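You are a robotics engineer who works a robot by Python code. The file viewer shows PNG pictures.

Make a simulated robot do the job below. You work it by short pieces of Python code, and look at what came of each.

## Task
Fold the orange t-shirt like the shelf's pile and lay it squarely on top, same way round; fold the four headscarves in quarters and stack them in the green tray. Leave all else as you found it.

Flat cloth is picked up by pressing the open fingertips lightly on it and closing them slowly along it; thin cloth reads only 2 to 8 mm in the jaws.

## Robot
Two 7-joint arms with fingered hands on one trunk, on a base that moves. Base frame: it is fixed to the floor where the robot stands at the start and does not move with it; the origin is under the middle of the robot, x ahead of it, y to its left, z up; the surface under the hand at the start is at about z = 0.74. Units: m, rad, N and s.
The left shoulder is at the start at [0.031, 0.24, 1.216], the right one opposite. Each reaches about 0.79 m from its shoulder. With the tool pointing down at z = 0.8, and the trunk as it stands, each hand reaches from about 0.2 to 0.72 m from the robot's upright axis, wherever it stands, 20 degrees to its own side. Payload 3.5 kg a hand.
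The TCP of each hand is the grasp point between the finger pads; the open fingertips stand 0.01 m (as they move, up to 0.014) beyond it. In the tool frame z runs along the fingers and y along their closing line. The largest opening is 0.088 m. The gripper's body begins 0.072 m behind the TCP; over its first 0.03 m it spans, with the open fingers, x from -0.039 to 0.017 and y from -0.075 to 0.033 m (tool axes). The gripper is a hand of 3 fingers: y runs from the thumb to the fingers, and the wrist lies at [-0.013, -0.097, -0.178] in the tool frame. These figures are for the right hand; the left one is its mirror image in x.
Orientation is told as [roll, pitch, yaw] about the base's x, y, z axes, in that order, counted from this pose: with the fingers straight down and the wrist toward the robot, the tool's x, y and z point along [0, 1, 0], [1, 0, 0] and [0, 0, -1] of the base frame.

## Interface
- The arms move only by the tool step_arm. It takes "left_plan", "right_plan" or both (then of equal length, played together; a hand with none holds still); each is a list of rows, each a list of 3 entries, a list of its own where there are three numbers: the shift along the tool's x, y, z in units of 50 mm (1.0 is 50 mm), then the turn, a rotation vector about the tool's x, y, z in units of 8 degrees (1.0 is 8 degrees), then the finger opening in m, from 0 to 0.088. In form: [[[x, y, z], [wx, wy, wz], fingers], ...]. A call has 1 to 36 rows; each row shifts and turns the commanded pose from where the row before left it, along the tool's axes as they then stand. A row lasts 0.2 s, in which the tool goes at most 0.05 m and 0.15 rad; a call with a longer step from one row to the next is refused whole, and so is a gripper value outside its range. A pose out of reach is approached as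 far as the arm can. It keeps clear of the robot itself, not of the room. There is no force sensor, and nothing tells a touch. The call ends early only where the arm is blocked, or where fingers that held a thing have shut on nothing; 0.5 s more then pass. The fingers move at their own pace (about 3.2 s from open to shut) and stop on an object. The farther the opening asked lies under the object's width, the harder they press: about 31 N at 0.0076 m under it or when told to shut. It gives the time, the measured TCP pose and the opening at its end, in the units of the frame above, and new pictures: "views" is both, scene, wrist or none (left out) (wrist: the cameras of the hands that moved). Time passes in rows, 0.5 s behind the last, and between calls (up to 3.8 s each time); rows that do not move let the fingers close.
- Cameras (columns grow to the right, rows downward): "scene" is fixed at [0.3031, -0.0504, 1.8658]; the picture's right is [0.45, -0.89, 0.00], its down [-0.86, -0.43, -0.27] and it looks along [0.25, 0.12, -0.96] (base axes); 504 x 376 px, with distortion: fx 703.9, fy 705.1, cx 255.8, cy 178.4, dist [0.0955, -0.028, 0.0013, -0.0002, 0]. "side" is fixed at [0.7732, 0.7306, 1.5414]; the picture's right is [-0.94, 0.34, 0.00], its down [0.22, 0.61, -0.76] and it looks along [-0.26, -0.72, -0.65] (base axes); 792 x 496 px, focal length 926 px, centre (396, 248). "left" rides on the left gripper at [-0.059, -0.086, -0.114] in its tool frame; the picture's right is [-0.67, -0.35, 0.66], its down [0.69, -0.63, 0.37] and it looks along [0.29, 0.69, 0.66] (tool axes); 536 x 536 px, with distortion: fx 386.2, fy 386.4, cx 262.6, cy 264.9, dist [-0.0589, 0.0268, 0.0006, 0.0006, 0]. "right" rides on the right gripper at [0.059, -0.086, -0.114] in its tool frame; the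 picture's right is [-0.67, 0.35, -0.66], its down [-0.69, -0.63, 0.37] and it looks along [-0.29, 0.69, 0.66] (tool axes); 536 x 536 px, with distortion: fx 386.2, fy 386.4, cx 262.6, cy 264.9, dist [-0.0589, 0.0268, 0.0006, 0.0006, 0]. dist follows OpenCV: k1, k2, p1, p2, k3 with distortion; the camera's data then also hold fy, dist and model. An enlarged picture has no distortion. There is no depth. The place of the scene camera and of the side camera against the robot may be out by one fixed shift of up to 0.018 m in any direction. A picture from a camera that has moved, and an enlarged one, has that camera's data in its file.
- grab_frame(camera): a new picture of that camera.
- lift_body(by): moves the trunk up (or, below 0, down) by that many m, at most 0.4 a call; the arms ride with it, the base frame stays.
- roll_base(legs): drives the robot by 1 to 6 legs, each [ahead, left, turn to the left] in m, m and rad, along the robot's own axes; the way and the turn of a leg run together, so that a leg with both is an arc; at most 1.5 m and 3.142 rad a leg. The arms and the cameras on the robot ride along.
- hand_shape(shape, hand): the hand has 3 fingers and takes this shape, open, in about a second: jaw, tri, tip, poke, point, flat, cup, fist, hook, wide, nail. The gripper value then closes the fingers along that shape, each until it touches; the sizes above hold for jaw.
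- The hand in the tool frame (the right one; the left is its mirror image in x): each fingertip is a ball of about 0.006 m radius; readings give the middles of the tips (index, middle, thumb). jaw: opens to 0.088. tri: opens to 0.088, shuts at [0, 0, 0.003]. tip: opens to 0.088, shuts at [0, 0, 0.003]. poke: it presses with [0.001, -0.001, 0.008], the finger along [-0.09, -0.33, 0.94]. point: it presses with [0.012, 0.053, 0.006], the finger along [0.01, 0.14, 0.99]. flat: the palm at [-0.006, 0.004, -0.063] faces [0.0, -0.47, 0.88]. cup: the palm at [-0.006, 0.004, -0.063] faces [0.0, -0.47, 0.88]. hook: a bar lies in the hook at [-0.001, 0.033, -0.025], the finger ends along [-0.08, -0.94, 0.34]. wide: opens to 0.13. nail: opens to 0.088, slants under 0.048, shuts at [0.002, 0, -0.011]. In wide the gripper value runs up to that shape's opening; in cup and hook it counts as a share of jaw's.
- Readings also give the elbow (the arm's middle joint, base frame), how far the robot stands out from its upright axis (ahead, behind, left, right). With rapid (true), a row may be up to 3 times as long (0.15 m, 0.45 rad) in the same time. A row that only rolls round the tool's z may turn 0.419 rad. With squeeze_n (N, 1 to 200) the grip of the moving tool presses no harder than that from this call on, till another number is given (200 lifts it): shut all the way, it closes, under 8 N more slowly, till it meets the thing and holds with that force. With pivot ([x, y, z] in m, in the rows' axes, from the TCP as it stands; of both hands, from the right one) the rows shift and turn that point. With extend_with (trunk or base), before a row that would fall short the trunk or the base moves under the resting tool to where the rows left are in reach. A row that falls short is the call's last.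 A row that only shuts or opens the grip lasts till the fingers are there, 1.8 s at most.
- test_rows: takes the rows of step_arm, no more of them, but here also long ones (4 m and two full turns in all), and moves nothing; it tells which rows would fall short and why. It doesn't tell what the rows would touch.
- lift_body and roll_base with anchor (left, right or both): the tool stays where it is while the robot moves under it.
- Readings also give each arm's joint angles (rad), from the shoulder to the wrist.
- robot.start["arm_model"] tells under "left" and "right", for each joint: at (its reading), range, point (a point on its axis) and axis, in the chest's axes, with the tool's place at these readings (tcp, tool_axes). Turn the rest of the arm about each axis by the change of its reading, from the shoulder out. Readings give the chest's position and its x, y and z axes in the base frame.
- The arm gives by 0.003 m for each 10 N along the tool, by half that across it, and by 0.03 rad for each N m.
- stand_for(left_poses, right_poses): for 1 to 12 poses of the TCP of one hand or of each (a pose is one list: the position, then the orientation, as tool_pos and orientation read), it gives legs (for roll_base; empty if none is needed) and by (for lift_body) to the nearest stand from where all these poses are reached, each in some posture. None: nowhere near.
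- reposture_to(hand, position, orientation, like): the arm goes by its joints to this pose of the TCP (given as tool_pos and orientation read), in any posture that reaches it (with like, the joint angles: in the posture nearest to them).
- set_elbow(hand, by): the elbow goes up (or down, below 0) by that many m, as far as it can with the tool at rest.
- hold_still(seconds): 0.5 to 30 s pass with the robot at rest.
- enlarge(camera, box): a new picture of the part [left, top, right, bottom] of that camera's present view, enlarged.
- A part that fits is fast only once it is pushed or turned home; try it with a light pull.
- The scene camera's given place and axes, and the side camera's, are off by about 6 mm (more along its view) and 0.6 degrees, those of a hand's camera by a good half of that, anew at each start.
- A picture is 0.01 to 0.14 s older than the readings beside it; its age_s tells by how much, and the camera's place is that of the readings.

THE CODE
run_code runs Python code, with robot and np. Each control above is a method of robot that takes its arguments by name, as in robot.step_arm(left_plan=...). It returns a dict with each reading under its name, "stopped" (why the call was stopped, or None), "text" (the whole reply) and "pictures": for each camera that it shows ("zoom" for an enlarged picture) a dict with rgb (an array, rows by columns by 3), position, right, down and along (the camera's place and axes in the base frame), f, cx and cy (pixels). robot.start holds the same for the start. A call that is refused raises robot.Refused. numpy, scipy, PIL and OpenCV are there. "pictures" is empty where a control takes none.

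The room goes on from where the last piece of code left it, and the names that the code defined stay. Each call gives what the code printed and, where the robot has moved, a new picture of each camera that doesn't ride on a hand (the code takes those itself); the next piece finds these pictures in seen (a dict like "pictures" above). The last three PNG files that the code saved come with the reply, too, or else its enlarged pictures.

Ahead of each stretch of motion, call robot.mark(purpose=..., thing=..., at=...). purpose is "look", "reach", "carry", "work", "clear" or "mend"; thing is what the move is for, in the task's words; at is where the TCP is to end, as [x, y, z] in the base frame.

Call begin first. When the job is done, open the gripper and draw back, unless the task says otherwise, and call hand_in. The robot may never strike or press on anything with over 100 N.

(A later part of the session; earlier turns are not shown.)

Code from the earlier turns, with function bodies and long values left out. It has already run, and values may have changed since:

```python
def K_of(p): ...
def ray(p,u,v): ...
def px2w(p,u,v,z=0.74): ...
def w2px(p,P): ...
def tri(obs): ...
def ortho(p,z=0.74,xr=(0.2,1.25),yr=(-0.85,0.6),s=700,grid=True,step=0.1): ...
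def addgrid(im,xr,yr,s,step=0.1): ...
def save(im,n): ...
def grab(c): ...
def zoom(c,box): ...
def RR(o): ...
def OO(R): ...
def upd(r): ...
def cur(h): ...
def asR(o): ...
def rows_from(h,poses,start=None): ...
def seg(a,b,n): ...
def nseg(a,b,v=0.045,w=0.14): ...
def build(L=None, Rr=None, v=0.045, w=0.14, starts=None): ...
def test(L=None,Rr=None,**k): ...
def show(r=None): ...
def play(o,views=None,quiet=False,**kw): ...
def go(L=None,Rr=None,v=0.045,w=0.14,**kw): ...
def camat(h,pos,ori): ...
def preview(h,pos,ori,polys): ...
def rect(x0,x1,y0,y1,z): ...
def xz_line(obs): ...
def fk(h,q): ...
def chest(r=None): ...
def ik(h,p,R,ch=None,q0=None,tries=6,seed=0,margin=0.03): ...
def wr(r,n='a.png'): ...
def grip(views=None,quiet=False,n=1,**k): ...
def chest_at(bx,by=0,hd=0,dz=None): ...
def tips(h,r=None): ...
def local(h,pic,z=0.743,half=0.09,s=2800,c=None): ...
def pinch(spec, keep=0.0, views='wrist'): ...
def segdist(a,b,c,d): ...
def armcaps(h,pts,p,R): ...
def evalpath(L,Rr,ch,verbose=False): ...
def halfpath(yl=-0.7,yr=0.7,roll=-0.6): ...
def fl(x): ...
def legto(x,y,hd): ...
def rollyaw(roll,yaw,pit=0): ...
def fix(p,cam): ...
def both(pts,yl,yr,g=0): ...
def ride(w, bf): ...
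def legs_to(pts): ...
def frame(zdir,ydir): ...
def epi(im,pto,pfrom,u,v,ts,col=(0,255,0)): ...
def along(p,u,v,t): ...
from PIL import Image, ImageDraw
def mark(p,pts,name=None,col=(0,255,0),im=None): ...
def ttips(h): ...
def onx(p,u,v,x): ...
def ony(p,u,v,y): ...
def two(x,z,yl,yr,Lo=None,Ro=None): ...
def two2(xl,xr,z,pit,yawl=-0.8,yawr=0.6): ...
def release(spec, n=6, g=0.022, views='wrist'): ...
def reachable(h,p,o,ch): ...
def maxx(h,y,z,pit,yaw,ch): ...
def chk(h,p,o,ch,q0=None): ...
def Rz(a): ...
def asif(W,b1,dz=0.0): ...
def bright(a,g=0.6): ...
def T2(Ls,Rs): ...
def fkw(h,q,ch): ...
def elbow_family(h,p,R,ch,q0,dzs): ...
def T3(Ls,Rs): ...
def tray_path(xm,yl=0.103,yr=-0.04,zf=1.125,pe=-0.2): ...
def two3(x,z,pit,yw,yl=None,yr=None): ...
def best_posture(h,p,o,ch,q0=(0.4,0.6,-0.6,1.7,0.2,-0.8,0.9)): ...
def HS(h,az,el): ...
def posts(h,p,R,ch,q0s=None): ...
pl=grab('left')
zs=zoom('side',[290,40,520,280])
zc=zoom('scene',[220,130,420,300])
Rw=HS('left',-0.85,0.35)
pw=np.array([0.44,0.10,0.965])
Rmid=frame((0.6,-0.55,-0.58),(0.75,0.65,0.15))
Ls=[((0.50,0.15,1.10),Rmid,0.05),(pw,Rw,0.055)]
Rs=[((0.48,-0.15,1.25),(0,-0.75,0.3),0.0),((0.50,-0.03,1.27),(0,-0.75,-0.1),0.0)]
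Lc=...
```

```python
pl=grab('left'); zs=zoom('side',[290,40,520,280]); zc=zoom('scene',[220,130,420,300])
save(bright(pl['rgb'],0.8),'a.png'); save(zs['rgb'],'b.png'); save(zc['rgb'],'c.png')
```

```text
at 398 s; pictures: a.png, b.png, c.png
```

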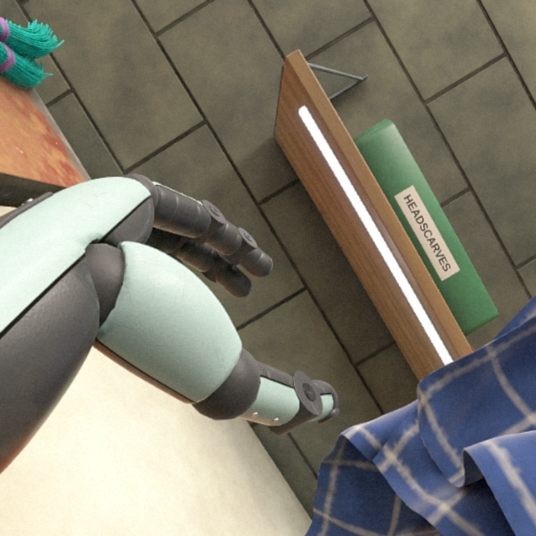

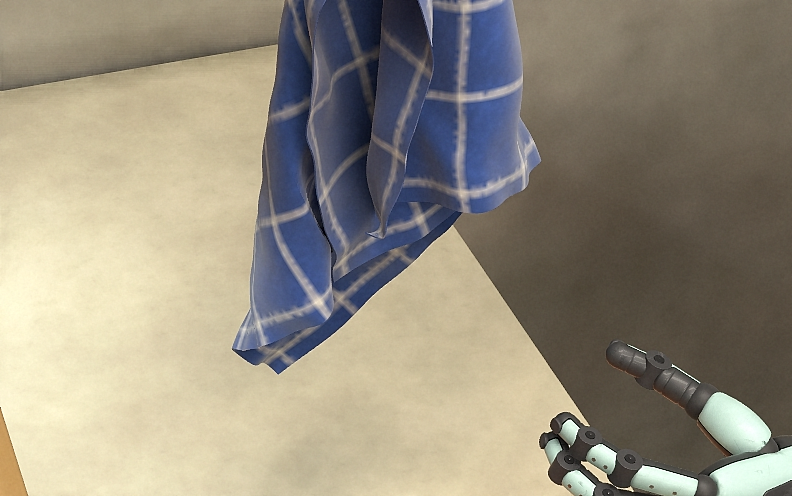

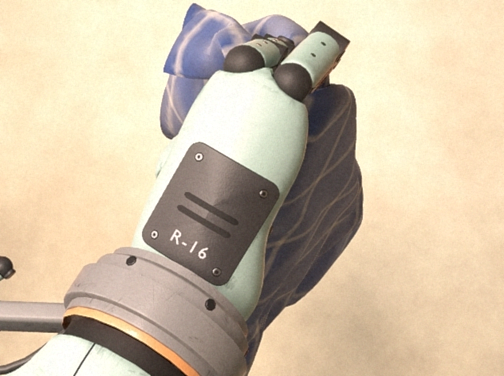

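```python
zl=zoom('left',[380,380,536,536]); zs=zoom('side',[360,70,450,170]); zsf=fix(zs,'side')
im=Image.fromarray(bright(zl['rgb'],0.8)); d=ImageDraw.Draw(im)
zs1=fix(zoom('side',[290,40,520,280]),'side')
for (u,v),col in [((372,236),(0,255,0)),((428,75),(255,255,0)),((400,155),(255,0,0))]:
    for t in np.arange(0.85,1.1,0.01):
        P=along(zs1,u,v,t); uv=w2px(zl,np.array([P]))[0]
        d.ellipse([uv[0]-2,uv[1]-2,uv[0]+2,uv[1]+2],fill=col)
        if abs(t*20-round(t*20))<0.01: d.text((uv[0]+3,uv[1]),'%.2f'%t,fill=col)
im.save('a.png'); save(zs['rgb'],'b.png')
zs2=fix(zoom('side',[460,190,560,290]),'side'); mark(zs2,tips('left'),'c.png')
```

```text
at 398 s; pictures: a.png, b.png, c.png
```

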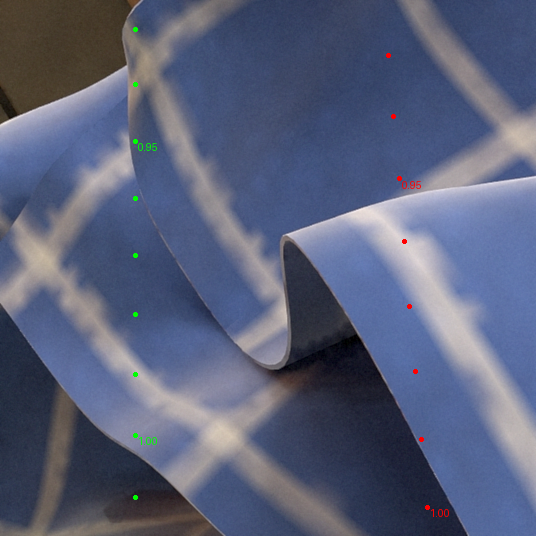

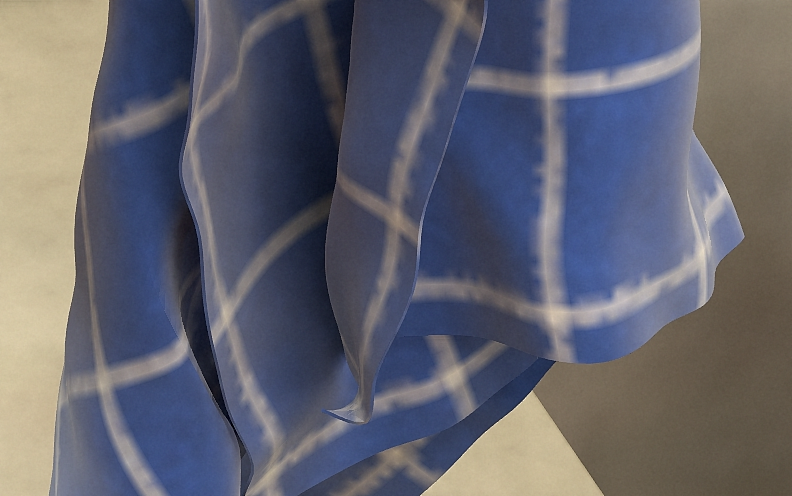

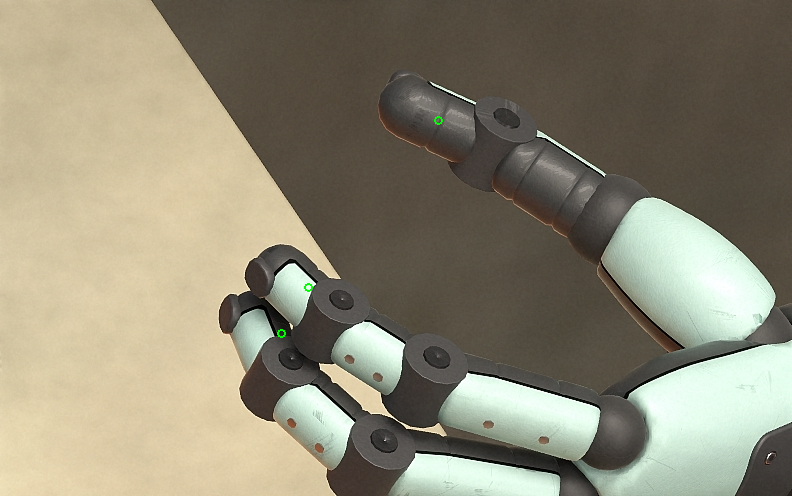

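```python
zl2=zoom('left',[400,290,536,500]); 
k=4.96
def sd(u,v): return (zsf,u+6*k,v+3*k)
print('cross',tri([(zl,145,65),sd(358,405)]))
print('tip',tri([(zl,125,28),sd(325,412)]))
im=Image.fromarray(bright(zl2['rgb'],0.8)); d=ImageDraw.Draw(im)
for (u,v),col in [((392,222),(0,255,0)),((462,12),(255,255,0)),((325,412),(255,0,0))]:
    for t in np.arange(0.85,1.1,0.01):
        P=along(*sd(u,v),t); uv=w2px(zl2,np.array([P]))[0]
        d.ellipse([uv[0]-2,uv[1]-2,uv[0]+2,uv[1]+2],fill=col)
        if abs(t*20-round(t*20))<0.01: d.text((uv[0]+3,uv[1]),'%.2f'%t,fill=col); print((u,v),round(t,2),np.round(P,3))
im.save('a.png'); print(zl['position'])
```

```text
cross (array([0.5132, 0.0016, 1.011 ]), array([0., 0.]))
tip (array([0.5214, 0.0045, 1.0127]), array([0.0003, 0.0003]))
(392, 222) 0.85 [0.526 0.052 1.087]
(392, 222) 0.9 [0.511 0.013 1.06 ]
(392, 222) 0.95 [ 0.495 -0.027  1.034]
(392, 222) 1.0 [ 0.48  -0.066  1.007]
(392, 222) 1.05 [ 0.465 -0.106  0.98 ]
(392, 222) 1.1 [ 0.45  -0.145  0.954]
(462, 12) 0.85 [0.507 0.038 1.12 ]
(462, 12) 0.9 [ 0.491 -0.002  1.095]
(462, 12) 0.95 [ 0.475 -0.042  1.07 ]
(462, 12) 1.0 [ 0.459 -0.083  1.045]
(462, 12) 1.05 [ 0.443 -0.123  1.021]
(462, 12) 1.1 [ 0.427 -0.163  0.996]
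(325, 412) 0.85 [0.544 0.066 1.058]
(325, 412) 0.9 [0.53  0.027 1.03 ]
(325, 412) 0.95 [ 0.516 -0.011  1.001]
(325, 412) 1.0 [ 0.502 -0.05   0.973]
(325, 412) 1.05 [ 0.488 -0.089  0.945]
(325, 412) 1.1 [ 0.474 -0.128  0.916]
[0.2925 0.1399 0.9795]
at 398 s; pictures: a.png
```

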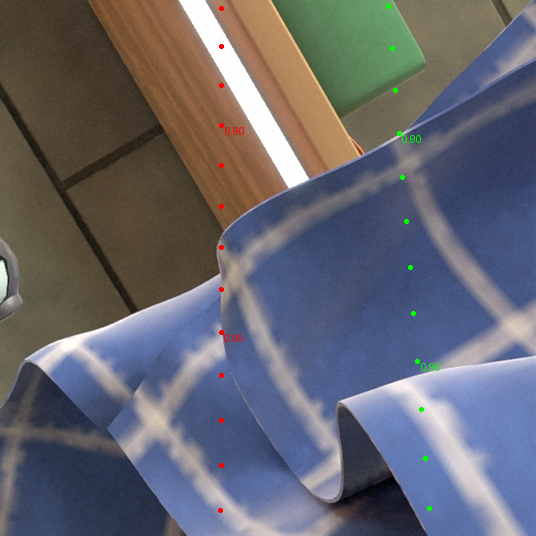

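```python
az,el=-1.35,0.5
Rg=HS('left',az,el); z=Rg[:,2]; T=np.array([0.512,-0.012,1.026])
Ls=[(T-0.06*z,Rg,0.044),(T,Rg,0.042,0.022)]
s=T3(Ls+Lc[1:],None); print(s)
if 'every' in s:
    r=go(Ls,None,v=0.04)
    zl=zoom('left',[160,180,460,480]); zs=zoom('side',[330,40,510,190])
    save(bright(zl['rgb'],0.8),'a.png'); save(zs['rgb'],'b.png')
```

```text
every row is in reach
t 399.6 stopped None base [-0.0407, -0.0393, -0.11] chest [-0.0429, -0.0371, 1.2164] travel [-0.292, 0.162]
  left [0.5122, -0.0118, 1.026] [-2.072, 0.002, 0.225] w 0.0415 elb [0.14, 0.268, 0.945] q [0.337, 0.353, -0.445, 1.541, 0.274, 0.401, 1.847]
  right [0.4999, -0.0292, 1.2704] [-0.009, -0.752, -0.092] w 0.0 elb [0.283, -0.255, 1.167] q [1.417, 0.138, -0.672, 1.754, 0.654, -2.225, 1.721]
at 400 s; pictures: scene, side, a.png, b.png
```

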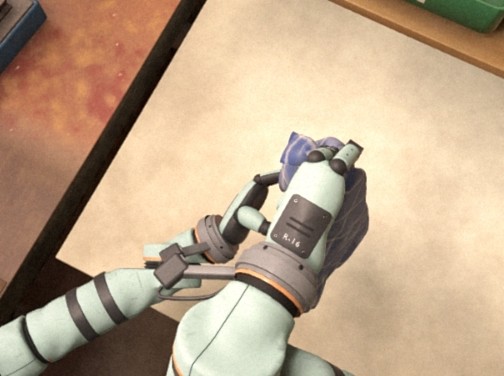

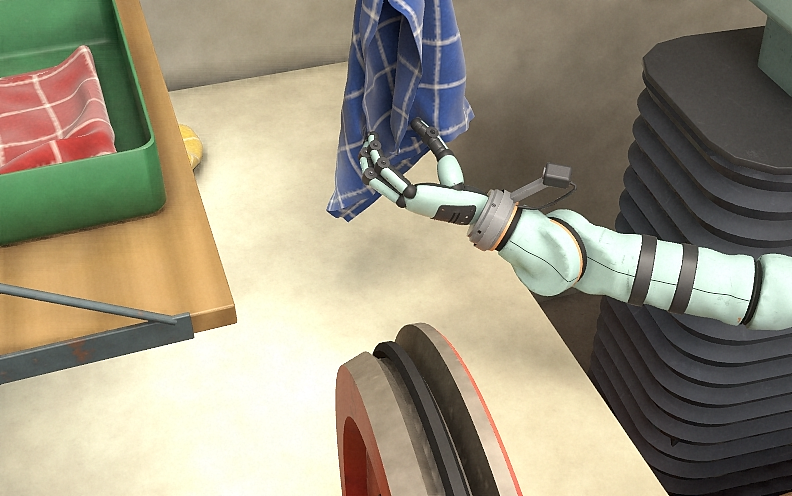

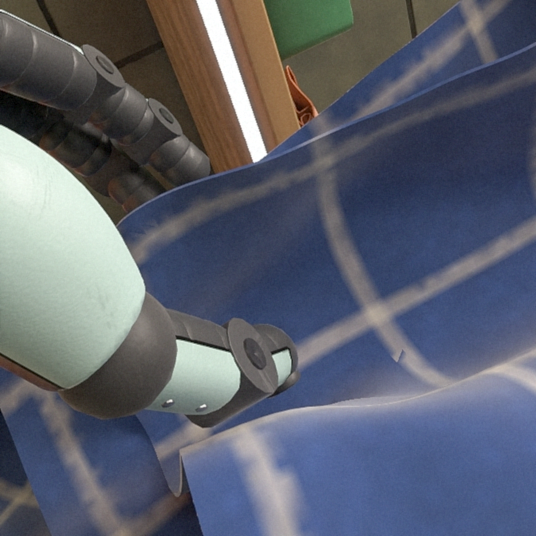

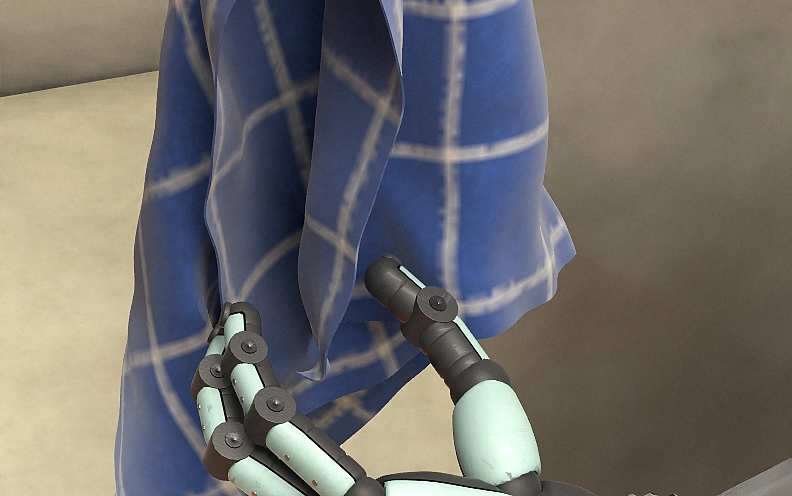

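```python
r=grip(left=0.0,n=2); print(ttips('left'))
Ls=[((0.485,0.09,1.15),(0,-1.25,-1.2),0.0)]
Rs=[((0.48,-0.13,1.15),(0,-0.8,0.4),0.0)]
s=T3(Ls,Rs); print(s)
robot.mark(purpose='work',thing='blue headscarf: open it out by its corner',at=[0.485,0.09,1.15])
r=go(Ls,Rs,v=0.03,views='wrist'); print(ttips('left'))
save(np.hstack([r['pictures']['left']['rgb'],r['pictures']['right']['rgb']]),'a.png')
```

```text
t 402.6 stopped None base [-0.0407, -0.0393, -0.11] chest [-0.043, -0.0372, 1.2164] travel [-0.292, 0.162]
  left [0.5121, -0.0117, 1.0259] [-2.072, 0.002, 0.225] w 0.0 elb [0.14, 0.268, 0.945] q [0.337, 0.353, -0.447, 1.539, 0.274, 0.401, 1.847]
  right [0.4999, -0.0292, 1.2703] [-0.009, -0.752, -0.092] w 0.0 elb [0.283, -0.255, 1.167] q [1.417, 0.138, -0.672, 1.754, 0.654, -2.224, 1.721]
[[-0.0059  0.0012  0.0023]
 [ 0.0092  0.0011  0.0044]
 [-0.0008 -0.0069  0.0023]]
every row is in reach
t 406.3 stopped None base [-0.0407, -0.0393, -0.11] chest [-0.0435, -0.0376, 1.2172] travel [-0.292, 0.162]
  left [0.4847, 0.0894, 1.1503] [-0.005, -1.25, -1.201] w 0.0 elb [0.174, 0.417, 1.072] q [0.459, 0.993, -0.304, 1.777, -0.393, 0.696, 1.279]
  right [0.4806, -0.1298, 1.1497] [0.007, -0.799, 0.393] w 0.0 elb [0.195, -0.467, 1.113] q [0.974, 0.803, -0.766, 2.169, 0.492, -1.145, 1.358]
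[[-0.0059  0.0042  0.0046]
 [ 0.0087 -0.0067  0.0001]
 [-0.0004 -0.0015  0.0013]]
at 407 s; pictures: scene, side, a.png
```

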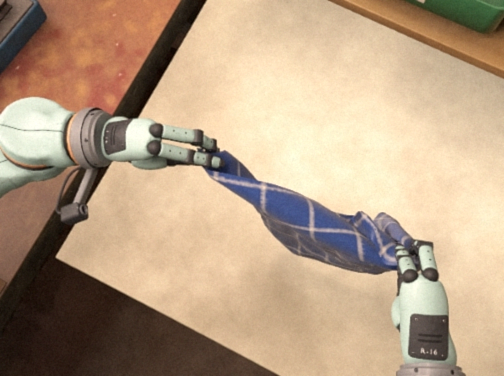

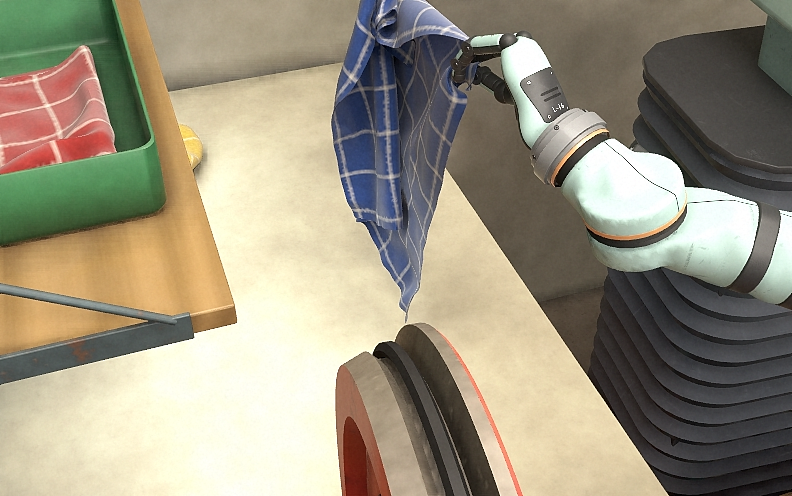

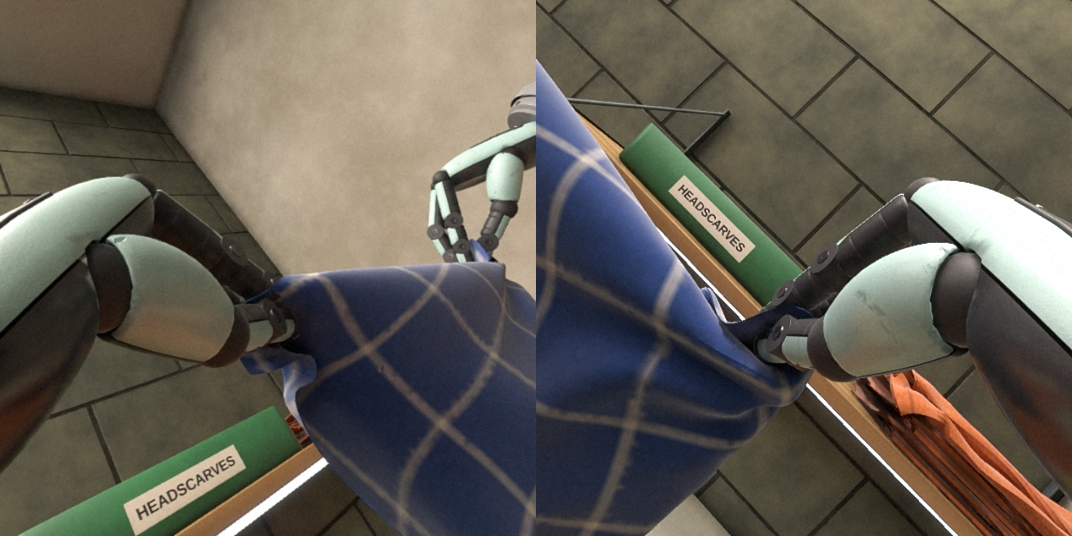

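```python
Rw=HS('right',1.3,0.3)
Ls=[((0.48,0.08,1.22),(0,-1.15,-1.0),0.0),((0.46,0.05,1.39),(0,-1.0,-0.85),0.0)]
pr_,Rr_,_=cur('right')
Rs=[((0.465,-0.17,1.17),Rr_,0.055),((0.47,-0.17,0.985),Rw,0.058)]
s=T3(Ls,Rs); print(s)
if 'every' in s:
    robot.mark(purpose='work',thing='blue headscarf: hang it by one corner',at=[0.46,0.05,1.39])
    grip(right=0.04,quiet=True)
    r=go(Ls,Rs,v=0.035); print(ttips('left'))
```

```text
every row is in reach
t 417.3 stopped None base [-0.0407, -0.0393, -0.11] chest [-0.0438, -0.0376, 1.216] travel [-0.292, 0.162]
  left [0.4596, 0.0487, 1.3895] [-0.005, -1.0, -0.841] w 0.0 elb [0.158, 0.433, 1.368] q [2.131, 1.642, -1.613, 2.119, 0.588, -0.175, 1.59]
  right [0.4703, -0.1701, 0.9844] [1.873, -0.007, -0.267] w 0.0554 elb [0.094, -0.449, 0.994] q [0.48, 0.651, -0.805, 1.534, 0.583, 0.497, 1.669]
[[-0.0065  0.004   0.0036]
 [ 0.0088 -0.0055  0.0004]
 [-0.0025 -0.0013  0.0004]]
at 418 s; pictures: scene, side
```

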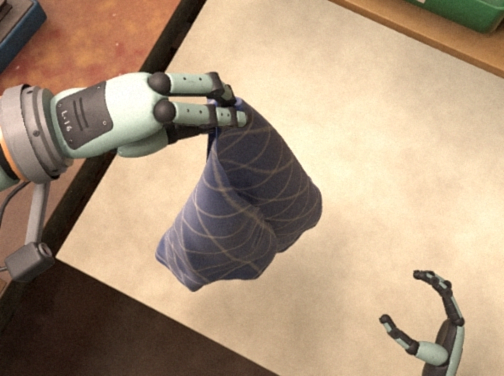

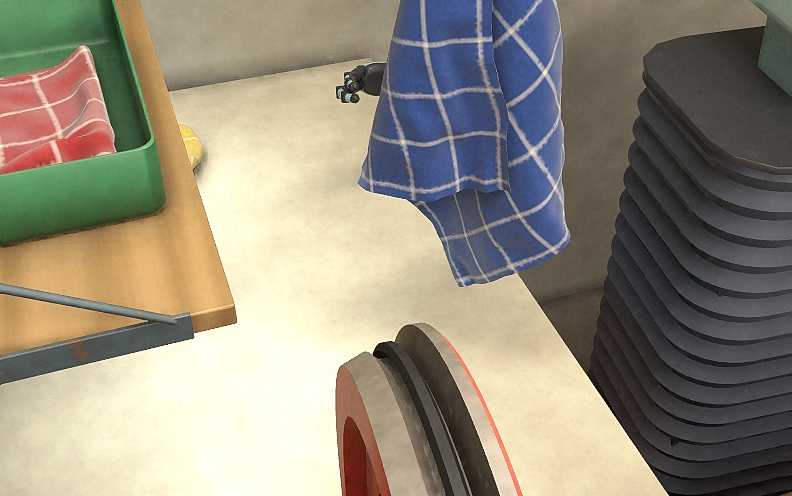

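```python
pl=grab('left'); pr=grab('right'); zs=zoom('side',[290,0,590,320]); zc=zoom('scene',[130,80,430,340])
save(np.hstack([bright(pl['rgb'],0.8),bright(pr['rgb'],0.8)]),'a.png'); save(zs['rgb'],'b.png'); save(zc['rgb'],'c.png')
```

```text
at 421 s; pictures: a.png, b.png, c.png
```

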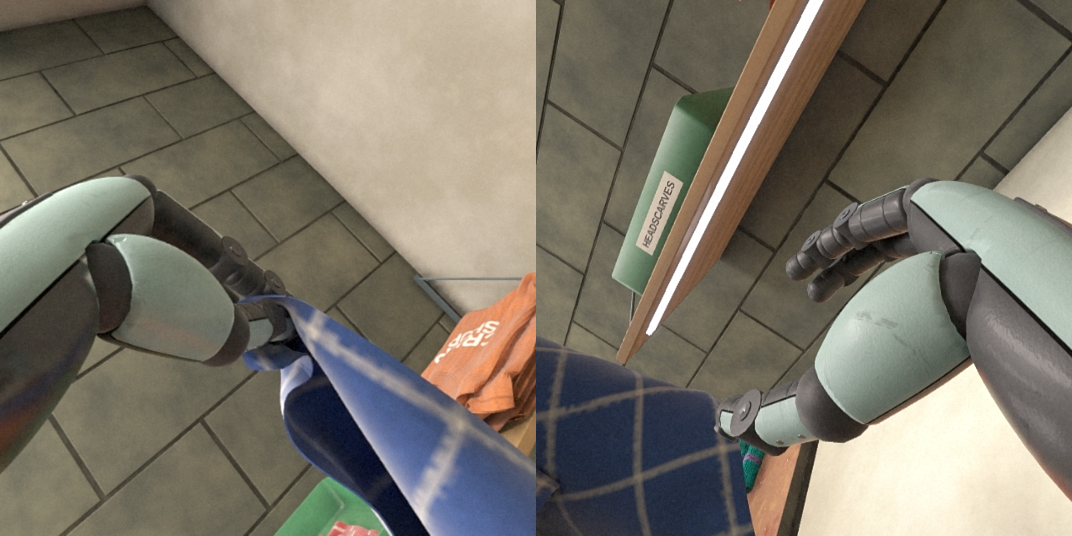

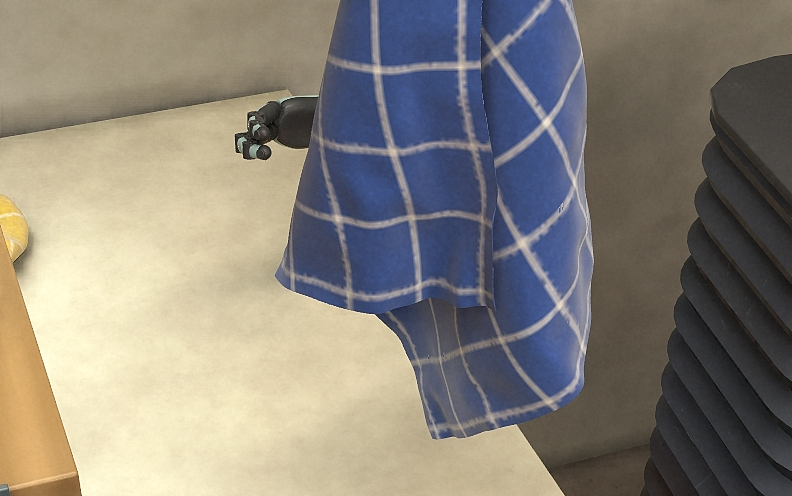

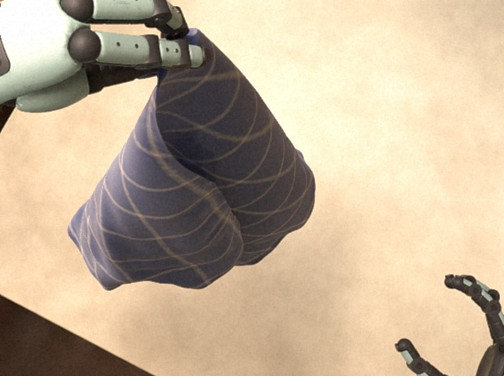

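```python
zr=zoom('right',[0,380,156,536]); zc=zoom('scene',[230,200,330,300])
save(bright(zr['rgb'],0.65),'a.png'); save(bright(zc['rgb'],0.75),'b.png')
zc2=fix(zoom('scene',[360,250,460,350]),'scene'); tp=tips('right'); print(w2px(zc2,tp)); mark(zc2,tp,'c.png')
```

```text
[[272.9024  91.3962]
 [256.3481  90.3692]
 [131.3997 257.6577]]
at 421 s; pictures: a.png, b.png, c.png
```

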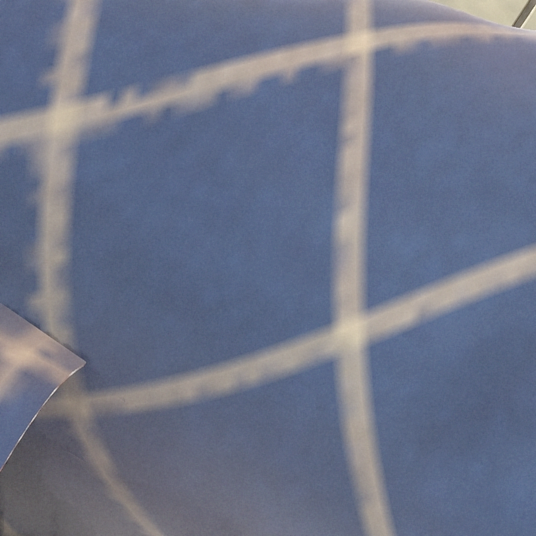

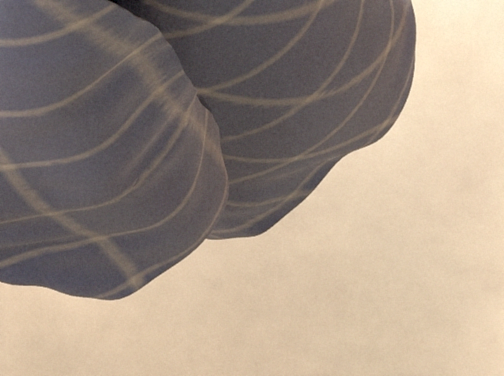

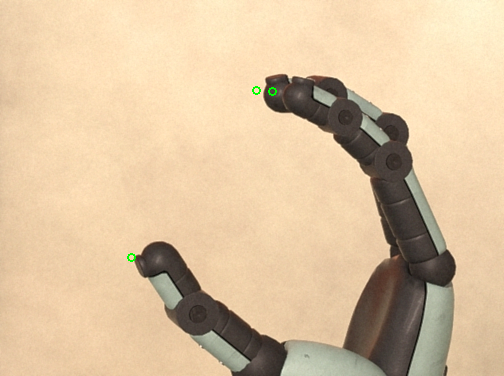

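```python
zcf=fix(zc,'scene')
im=Image.fromarray(bright(zc['rgb'],0.75)); d=ImageDraw.Draw(im)
for (u,v),col in [((85,363),(0,255,0)),((0,305),(255,255,0)),((0,470),(255,0,0)),((350,330),(0,255,255)),((70,405),(255,0,255))]:
    for t in np.arange(0.18,0.36,0.005):
        P=along(zr,u,v,t); uv=w2px(zcf,np.array([P]))[0]+[27,4]
        d.ellipse([uv[0]-1.5,uv[1]-1.5,uv[0]+1.5,uv[1]+1.5],fill=col)
        if abs(t*50-round(t*50))<0.01:
            d.text((uv[0]+3,uv[1]),'%.2f'%t,fill=col)
            if col in((0,255,0),(0,255,255)): print((u,v),round(t,2),np.round(P,3),round(np.linalg.norm(P-cur('left')[0]),3))
im.resize((1008,752)).save('a.png'); print(zr['position'])
```

```text
(85, 363) 0.18 [ 0.415 -0.1    1.025] 0.397
(85, 363) 0.2 [ 0.422 -0.081  1.027] 0.387
(85, 363) 0.22 [ 0.429 -0.063  1.029] 0.379
(85, 363) 0.24 [ 0.435 -0.044  1.031] 0.371
(85, 363) 0.26 [ 0.442 -0.025  1.033] 0.365
(85, 363) 0.28 [ 0.449 -0.007  1.035] 0.359
(85, 363) 0.3 [0.456 0.012 1.037] 0.355
(85, 363) 0.32 [0.462 0.031 1.039] 0.351
(85, 363) 0.34 [0.469 0.05  1.041] 0.349
(350, 330) 0.18 [ 0.429 -0.105  1.002] 0.417
(350, 330) 0.2 [ 0.437 -0.087  1.002] 0.411
(350, 330) 0.22 [ 0.446 -0.068  1.002] 0.405
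(350, 330) 0.24 [ 0.454 -0.05   1.001] 0.401
(350, 330) 0.26 [ 0.462 -0.032  1.001] 0.397
(350, 330) 0.28 [ 0.47  -0.014  1.   ] 0.394
(350, 330) 0.3 [0.479 0.005 1.   ] 0.392
(350, 330) 0.32 [0.487 0.023 1.   ] 0.392
(350, 330) 0.34 [0.495 0.041 0.999] 0.392
[ 0.3548 -0.2687  1.0062]
at 421 s; pictures: a.png
```

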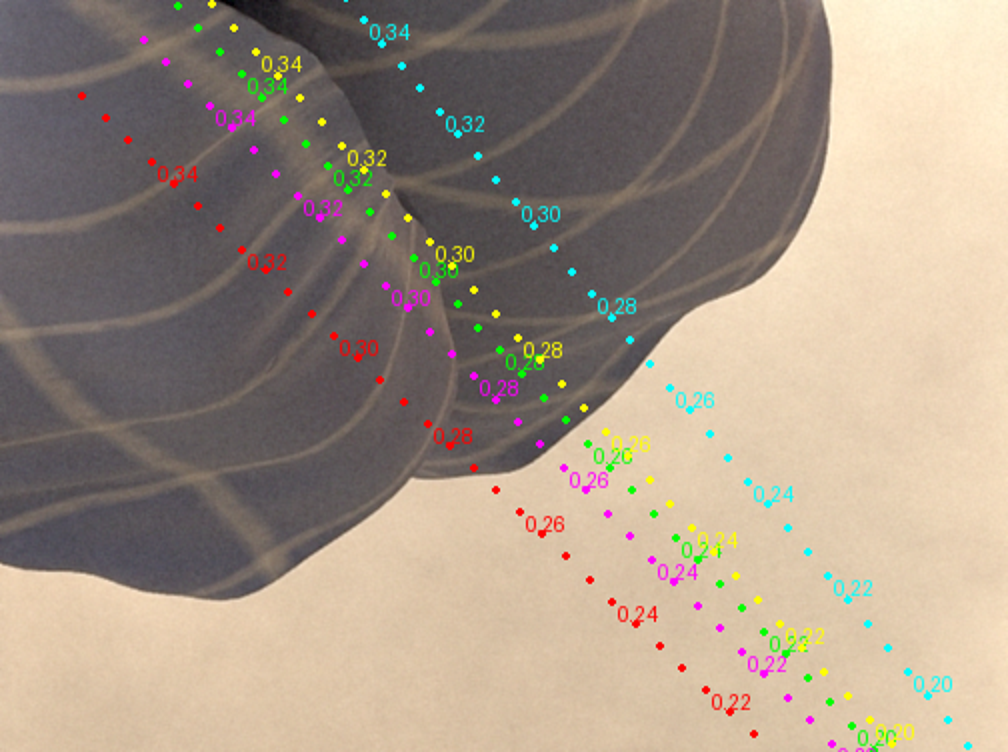

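```python
zc=zoom('scene',[170,90,330,290]); zl=zoom('left',[220,260,536,536])
save(np.array(Image.fromarray(bright(zc['rgb'],0.7)).resize((1008,752),Image.BICUBIC)),'a.png'); save(bright(zl['rgb'],0.8),'b.png')
```

```text
at 421 s; pictures: a.png, b.png
```

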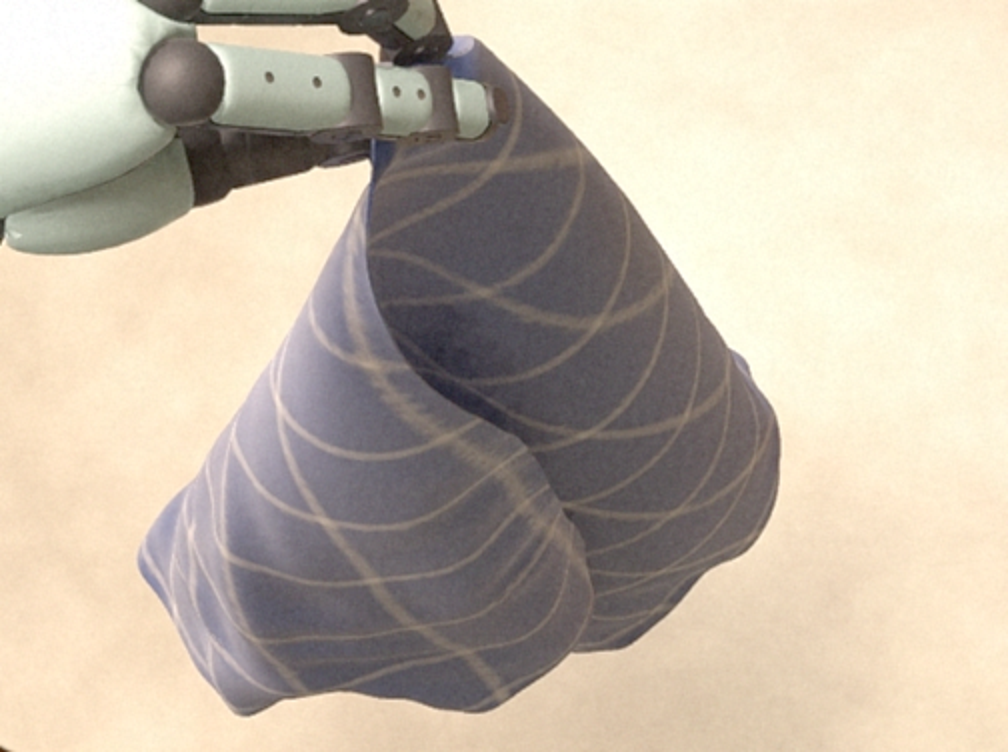

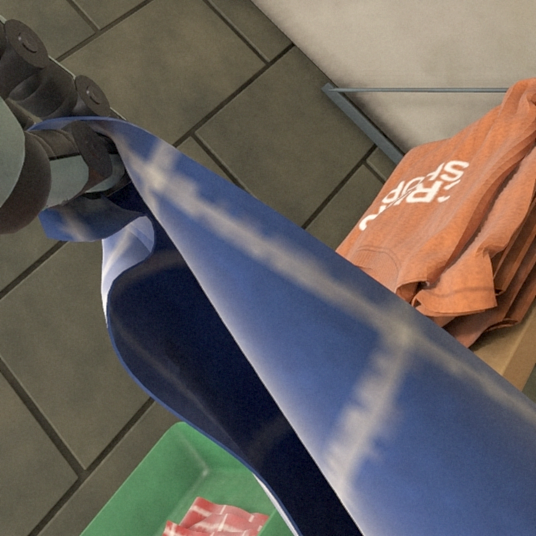

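```python
Rw=HS('right',1.45,0.1)
Ls=[((0.46,0.06,1.39),(0,-1.0,-1.6),0.0)]
Rs=[((0.44,-0.085,1.25),Rw,0.04)]
s=T3(Ls,Rs); print(s)
if 'every' in s:
    robot.mark(purpose='reach',thing='second corner of the blue headscarf',at=[0.43,0.02,1.05])
    r=go(Ls,Rs,v=0.035,w=0.09); print(ttips('left'))
```

```text
every row is in reach
t 423.2 stopped None base [-0.0407, -0.0393, -0.11] chest [-0.0423, -0.0375, 1.2168] travel [-0.292, 0.162]
  left [0.4607, 0.0607, 1.3895] [-0.011, -0.998, -1.6] w 0.0 elb [0.222, 0.39, 1.369] q [2.016, 1.391, -1.705, 1.47, 0.12, 1.229, 1.299]
  right [0.4418, -0.0845, 1.2506] [1.669, 0.007, -0.126] w 0.0401 elb [0.182, -0.431, 1.05] q [0.801, 0.592, -0.414, 2.112, 0.932, -0.761, 2.145]
[[-0.0065  0.004   0.0036]
 [ 0.0088 -0.005   0.0011]
 [-0.0009  0.0001  0.0009]]
at 423 s; pictures: scene, side
```

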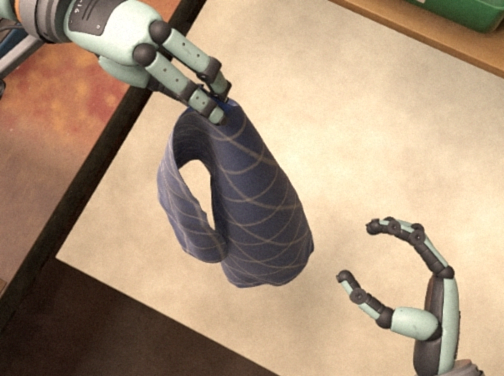

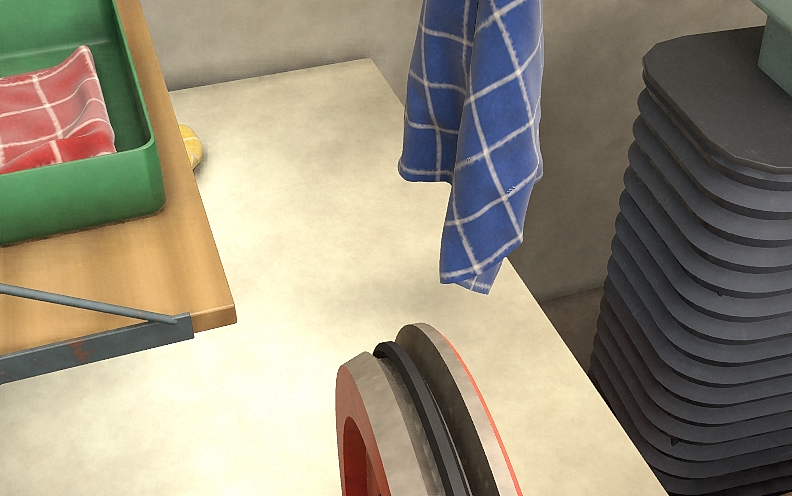

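```python
pl=grab('left'); pr=grab('right'); zs=zoom('side',[290,0,590,320]); zc=zoom('scene',[110,70,370,330])
save(np.hstack([bright(pl['rgb'],0.8),bright(pr['rgb'],0.7)]),'a.png'); save(zs['rgb'],'b.png'); save(np.array(Image.fromarray(bright(zc['rgb'],0.7)).resize((1008,752),Image.BICUBIC)),'c.png')
```

```text
at 428 s; pictures: a.png, b.png, c.png
```

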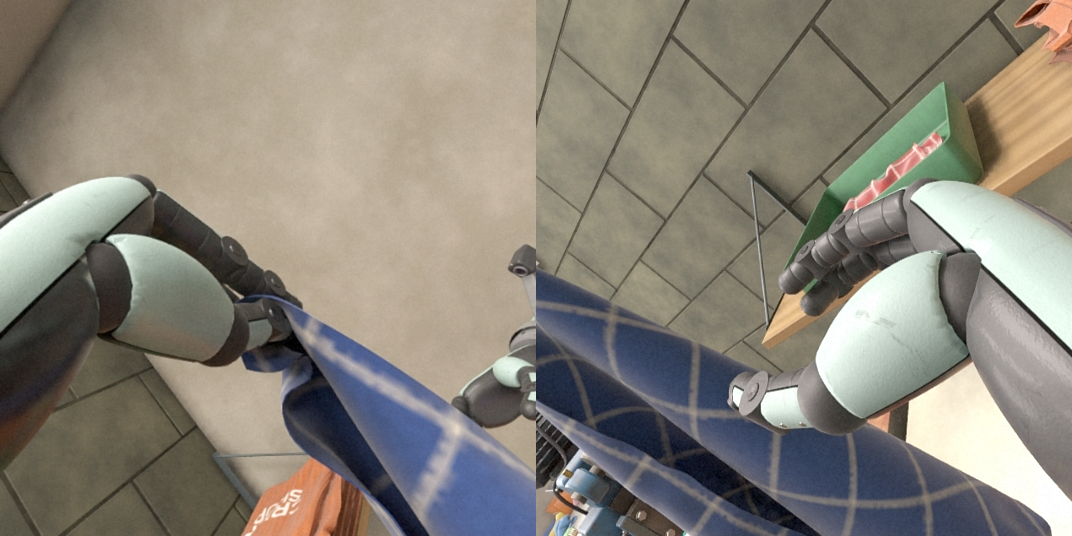

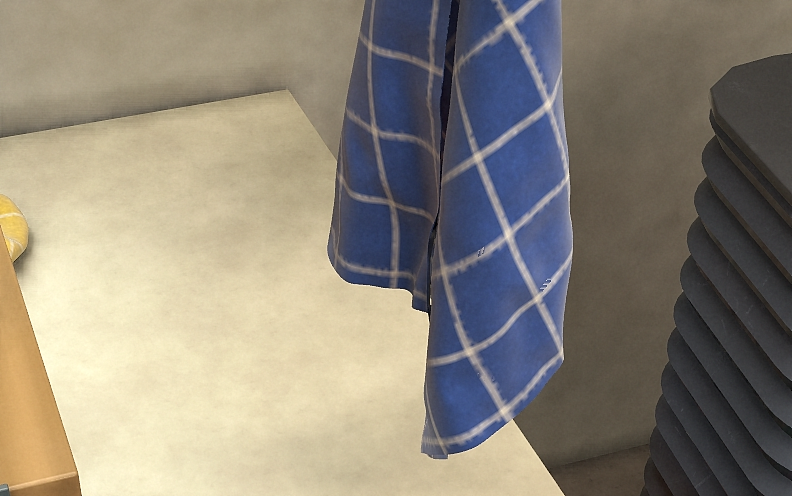

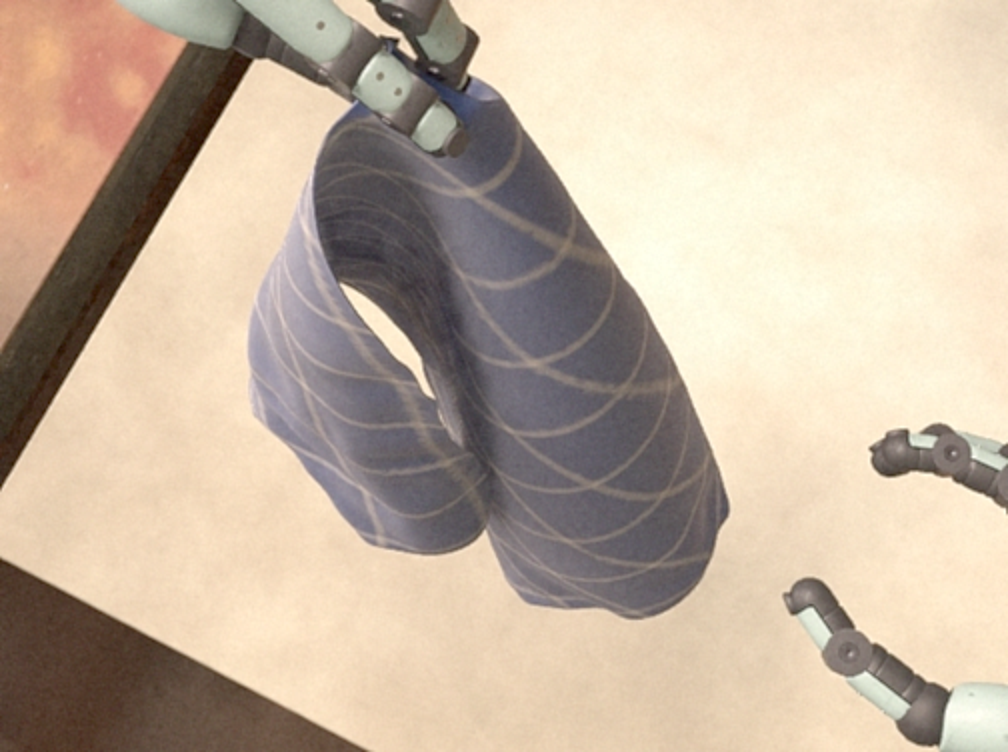

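```python
show()
zr=zoom('right',[0,300,280,536]); zc=zoom('scene',[150,140,250,275]); zcf=fix(zc,'scene')
save(bright(zr['rgb'],0.6),'a.png'); save(np.array(Image.fromarray(bright(zc['rgb'],0.7)).resize((1008,752),Image.BICUBIC)),'b.png')
zc2=fix(zoom('scene',[320,200,420,300]),'scene'); tp=tips('right'); print(w2px(zc2,tp)); mark(zc2,tp,'c.png')
```

```text
t 423.2 stopped None base [-0.0407, -0.0393, -0.11] chest [-0.0423, -0.0375, 1.2168] travel [-0.292, 0.162]
  left [0.4607, 0.0607, 1.3895] [-0.011, -0.998, -1.6] w 0.0 elb [0.222, 0.39, 1.369] q [2.016, 1.391, -1.705, 1.47, 0.12, 1.229, 1.299]
  right [0.4418, -0.0845, 1.2506] [1.669, 0.007, -0.126] w 0.0401 elb [0.182, -0.431, 1.05] q [0.801, 0.592, -0.414, 2.112, 0.932, -0.761, 2.145]
[[244.0233  77.9797]
 [231.8196  86.5735]
 [124.4056 265.0769]]
at 428 s; pictures: a.png, b.png, c.png
```

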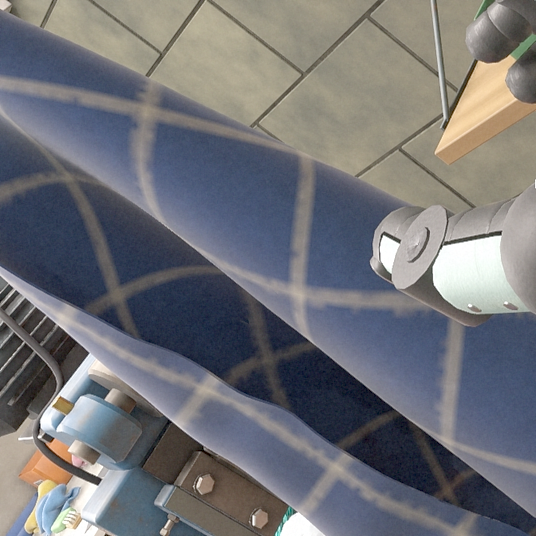

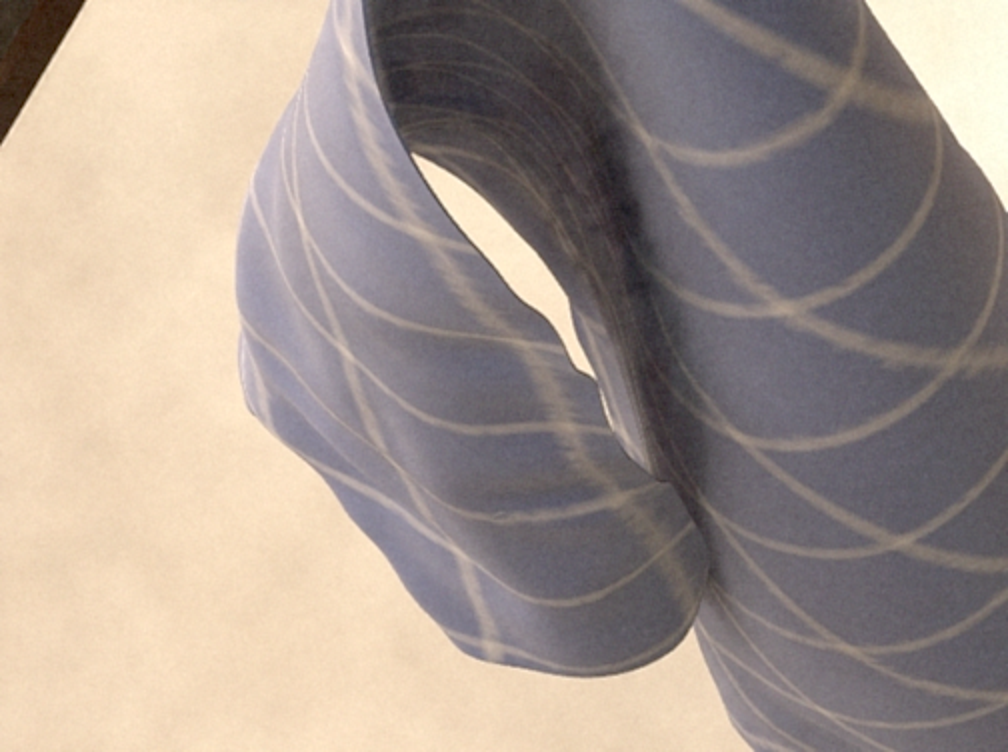

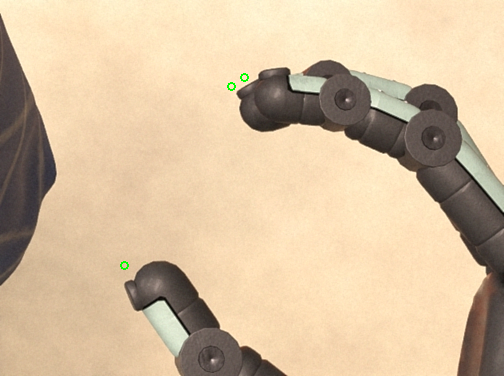

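```python
ks=376/135
def sc(u,v,du=9,dv=4.5): return (zcf,u/2-du*ks,v/2-dv*ks)
for n,a,b in [('4',(208,388),(415,232)),('5',(340,465),(520,345)),('6',(468,525),(565,428)),('4b',(208,388),(520,345)),('5b',(340,465),(565,428)),('3',(65,320),(415,232))]:
    P,e=tri([(zr,*a),sc(*b)]); print(n,np.round(P,3),np.round(e,4),round(np.linalg.norm(P-cur('left')[0]),3))
zz=zoom('right',[0,490,70,536]); save(zz['rgb'],'a.png'); print(zz['position'],along(zr,45,505,1.0)-zr['position'])
```

```text
4 [0.432 0.091 1.232] [0.0006 0.0006] 0.163
5 [0.43  0.077 1.18 ] [0.001 0.001] 0.212
6 [0.432 0.071 1.125] [0.0013 0.0013] 0.266
4b [0.422 0.065 1.238] [0.0017 0.0017] 0.156
5b [0.422 0.06  1.187] [0.0019 0.0019] 0.206
3 [0.421 0.078 1.286] [0.0014 0.0014] 0.112
[ 0.342  -0.1919  1.2981] [ 0.147   0.9785 -0.1448]
at 428 s; pictures: a.png
```

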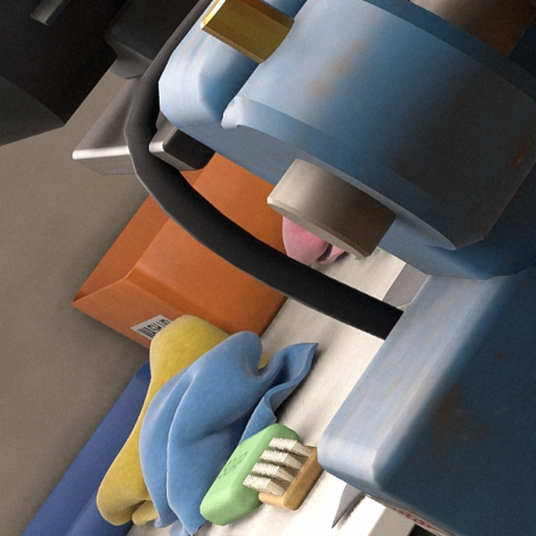

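```python
rows=[(1.286,(465,245),(340,185)),(1.238,(560,350),(400,325)),(1.187,(612,432),(470,430)),(1.137,(660,487),(535,518)),(1.088,(695,520),(600,595)),(1.04,(700,605),(610,672))]
for z,e,i in rows:
    dv=4.5-(1.25-z)*15; du=9-(1.25-z)*7
    E=px2w(*sc(*e,du,dv),z); I=px2w(*sc(*i,du,dv),z); d=I-E
    print(z,np.round(E,3),np.round(I,3),round(np.linalg.norm(d),3),round(np.arctan2(d[1],d[0]),2))
print('main sheet',[np.round(px2w(*sc(u,v),z),3) for u,v,z in [(640,200,1.2),(660,330,1.18),(690,470,1.13),(715,590,1.08)]])
```

```text
1.286 [0.422 0.071 1.286] [0.422 0.093 1.286] 0.022 1.58
1.238 [0.423 0.059 1.238] [0.414 0.084 1.238] 0.027 1.88
1.187 [0.423 0.052 1.187] [0.412 0.075 1.187] 0.025 2.02
1.137 [0.426 0.047 1.137] [0.41  0.065 1.137] 0.024 2.29
1.088 [0.431 0.044 1.088] [0.409 0.053 1.088] 0.024 2.72
1.04 [0.422 0.04  1.04 ] [0.401 0.05  1.04 ] 0.024 2.69
main sheet [array([0.46 , 0.066, 1.2  ]), array([0.445, 0.055, 1.18 ]), array([0.434, 0.046, 1.13 ]), array([0.423, 0.037, 1.08 ])]
at 428 s; pictures: none, as the robot has not moved
```

```python
Rg=HS('right',1.42,0.15); z=Rg[:,2]; T=np.array([0.423,0.086,1.255])
Rs=[(T-0.075*z,Rg,0.03),(T,Rg,0.03,0.022)]
Rend=HS('right',1.55,0.35)
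s=T3(None,Rs+[((0.415,0.064,1.065),Rend,0.03)]); print(s)
if 'every' in s:
    r=go(None,Rs,v=0.04)
    zr=zoom('right',[60,160,420,520]); zc=zoom('scene',[130,100,330,300])
    save(bright(zr['rgb'],0.65),'a.png'); save(np.array(Image.fromarray(bright(zc['rgb'],0.7)).resize((1008,752),Image.BICUBIC)),'b.png')
```

```text
every row is in reach
t 429.9 stopped None base [-0.0407, -0.0393, -0.11] chest [-0.0428, -0.0369, 1.2167] travel [-0.292, 0.162]
  left [0.4605, 0.0608, 1.3903] [-0.01, -0.998, -1.599] w 0.0 elb [0.222, 0.389, 1.37] q [2.018, 1.389, -1.705, 1.47, 0.12, 1.225, 1.3]
  right [0.4216, 0.0854, 1.2552] [1.726, -0.003, -0.141] w 0.0299 elb [0.219, -0.278, 1.031] q [0.925, 0.096, -0.648, 1.955, 0.356, -0.918, 2.44]
at 431 s; pictures: scene, side, a.png, b.png
```

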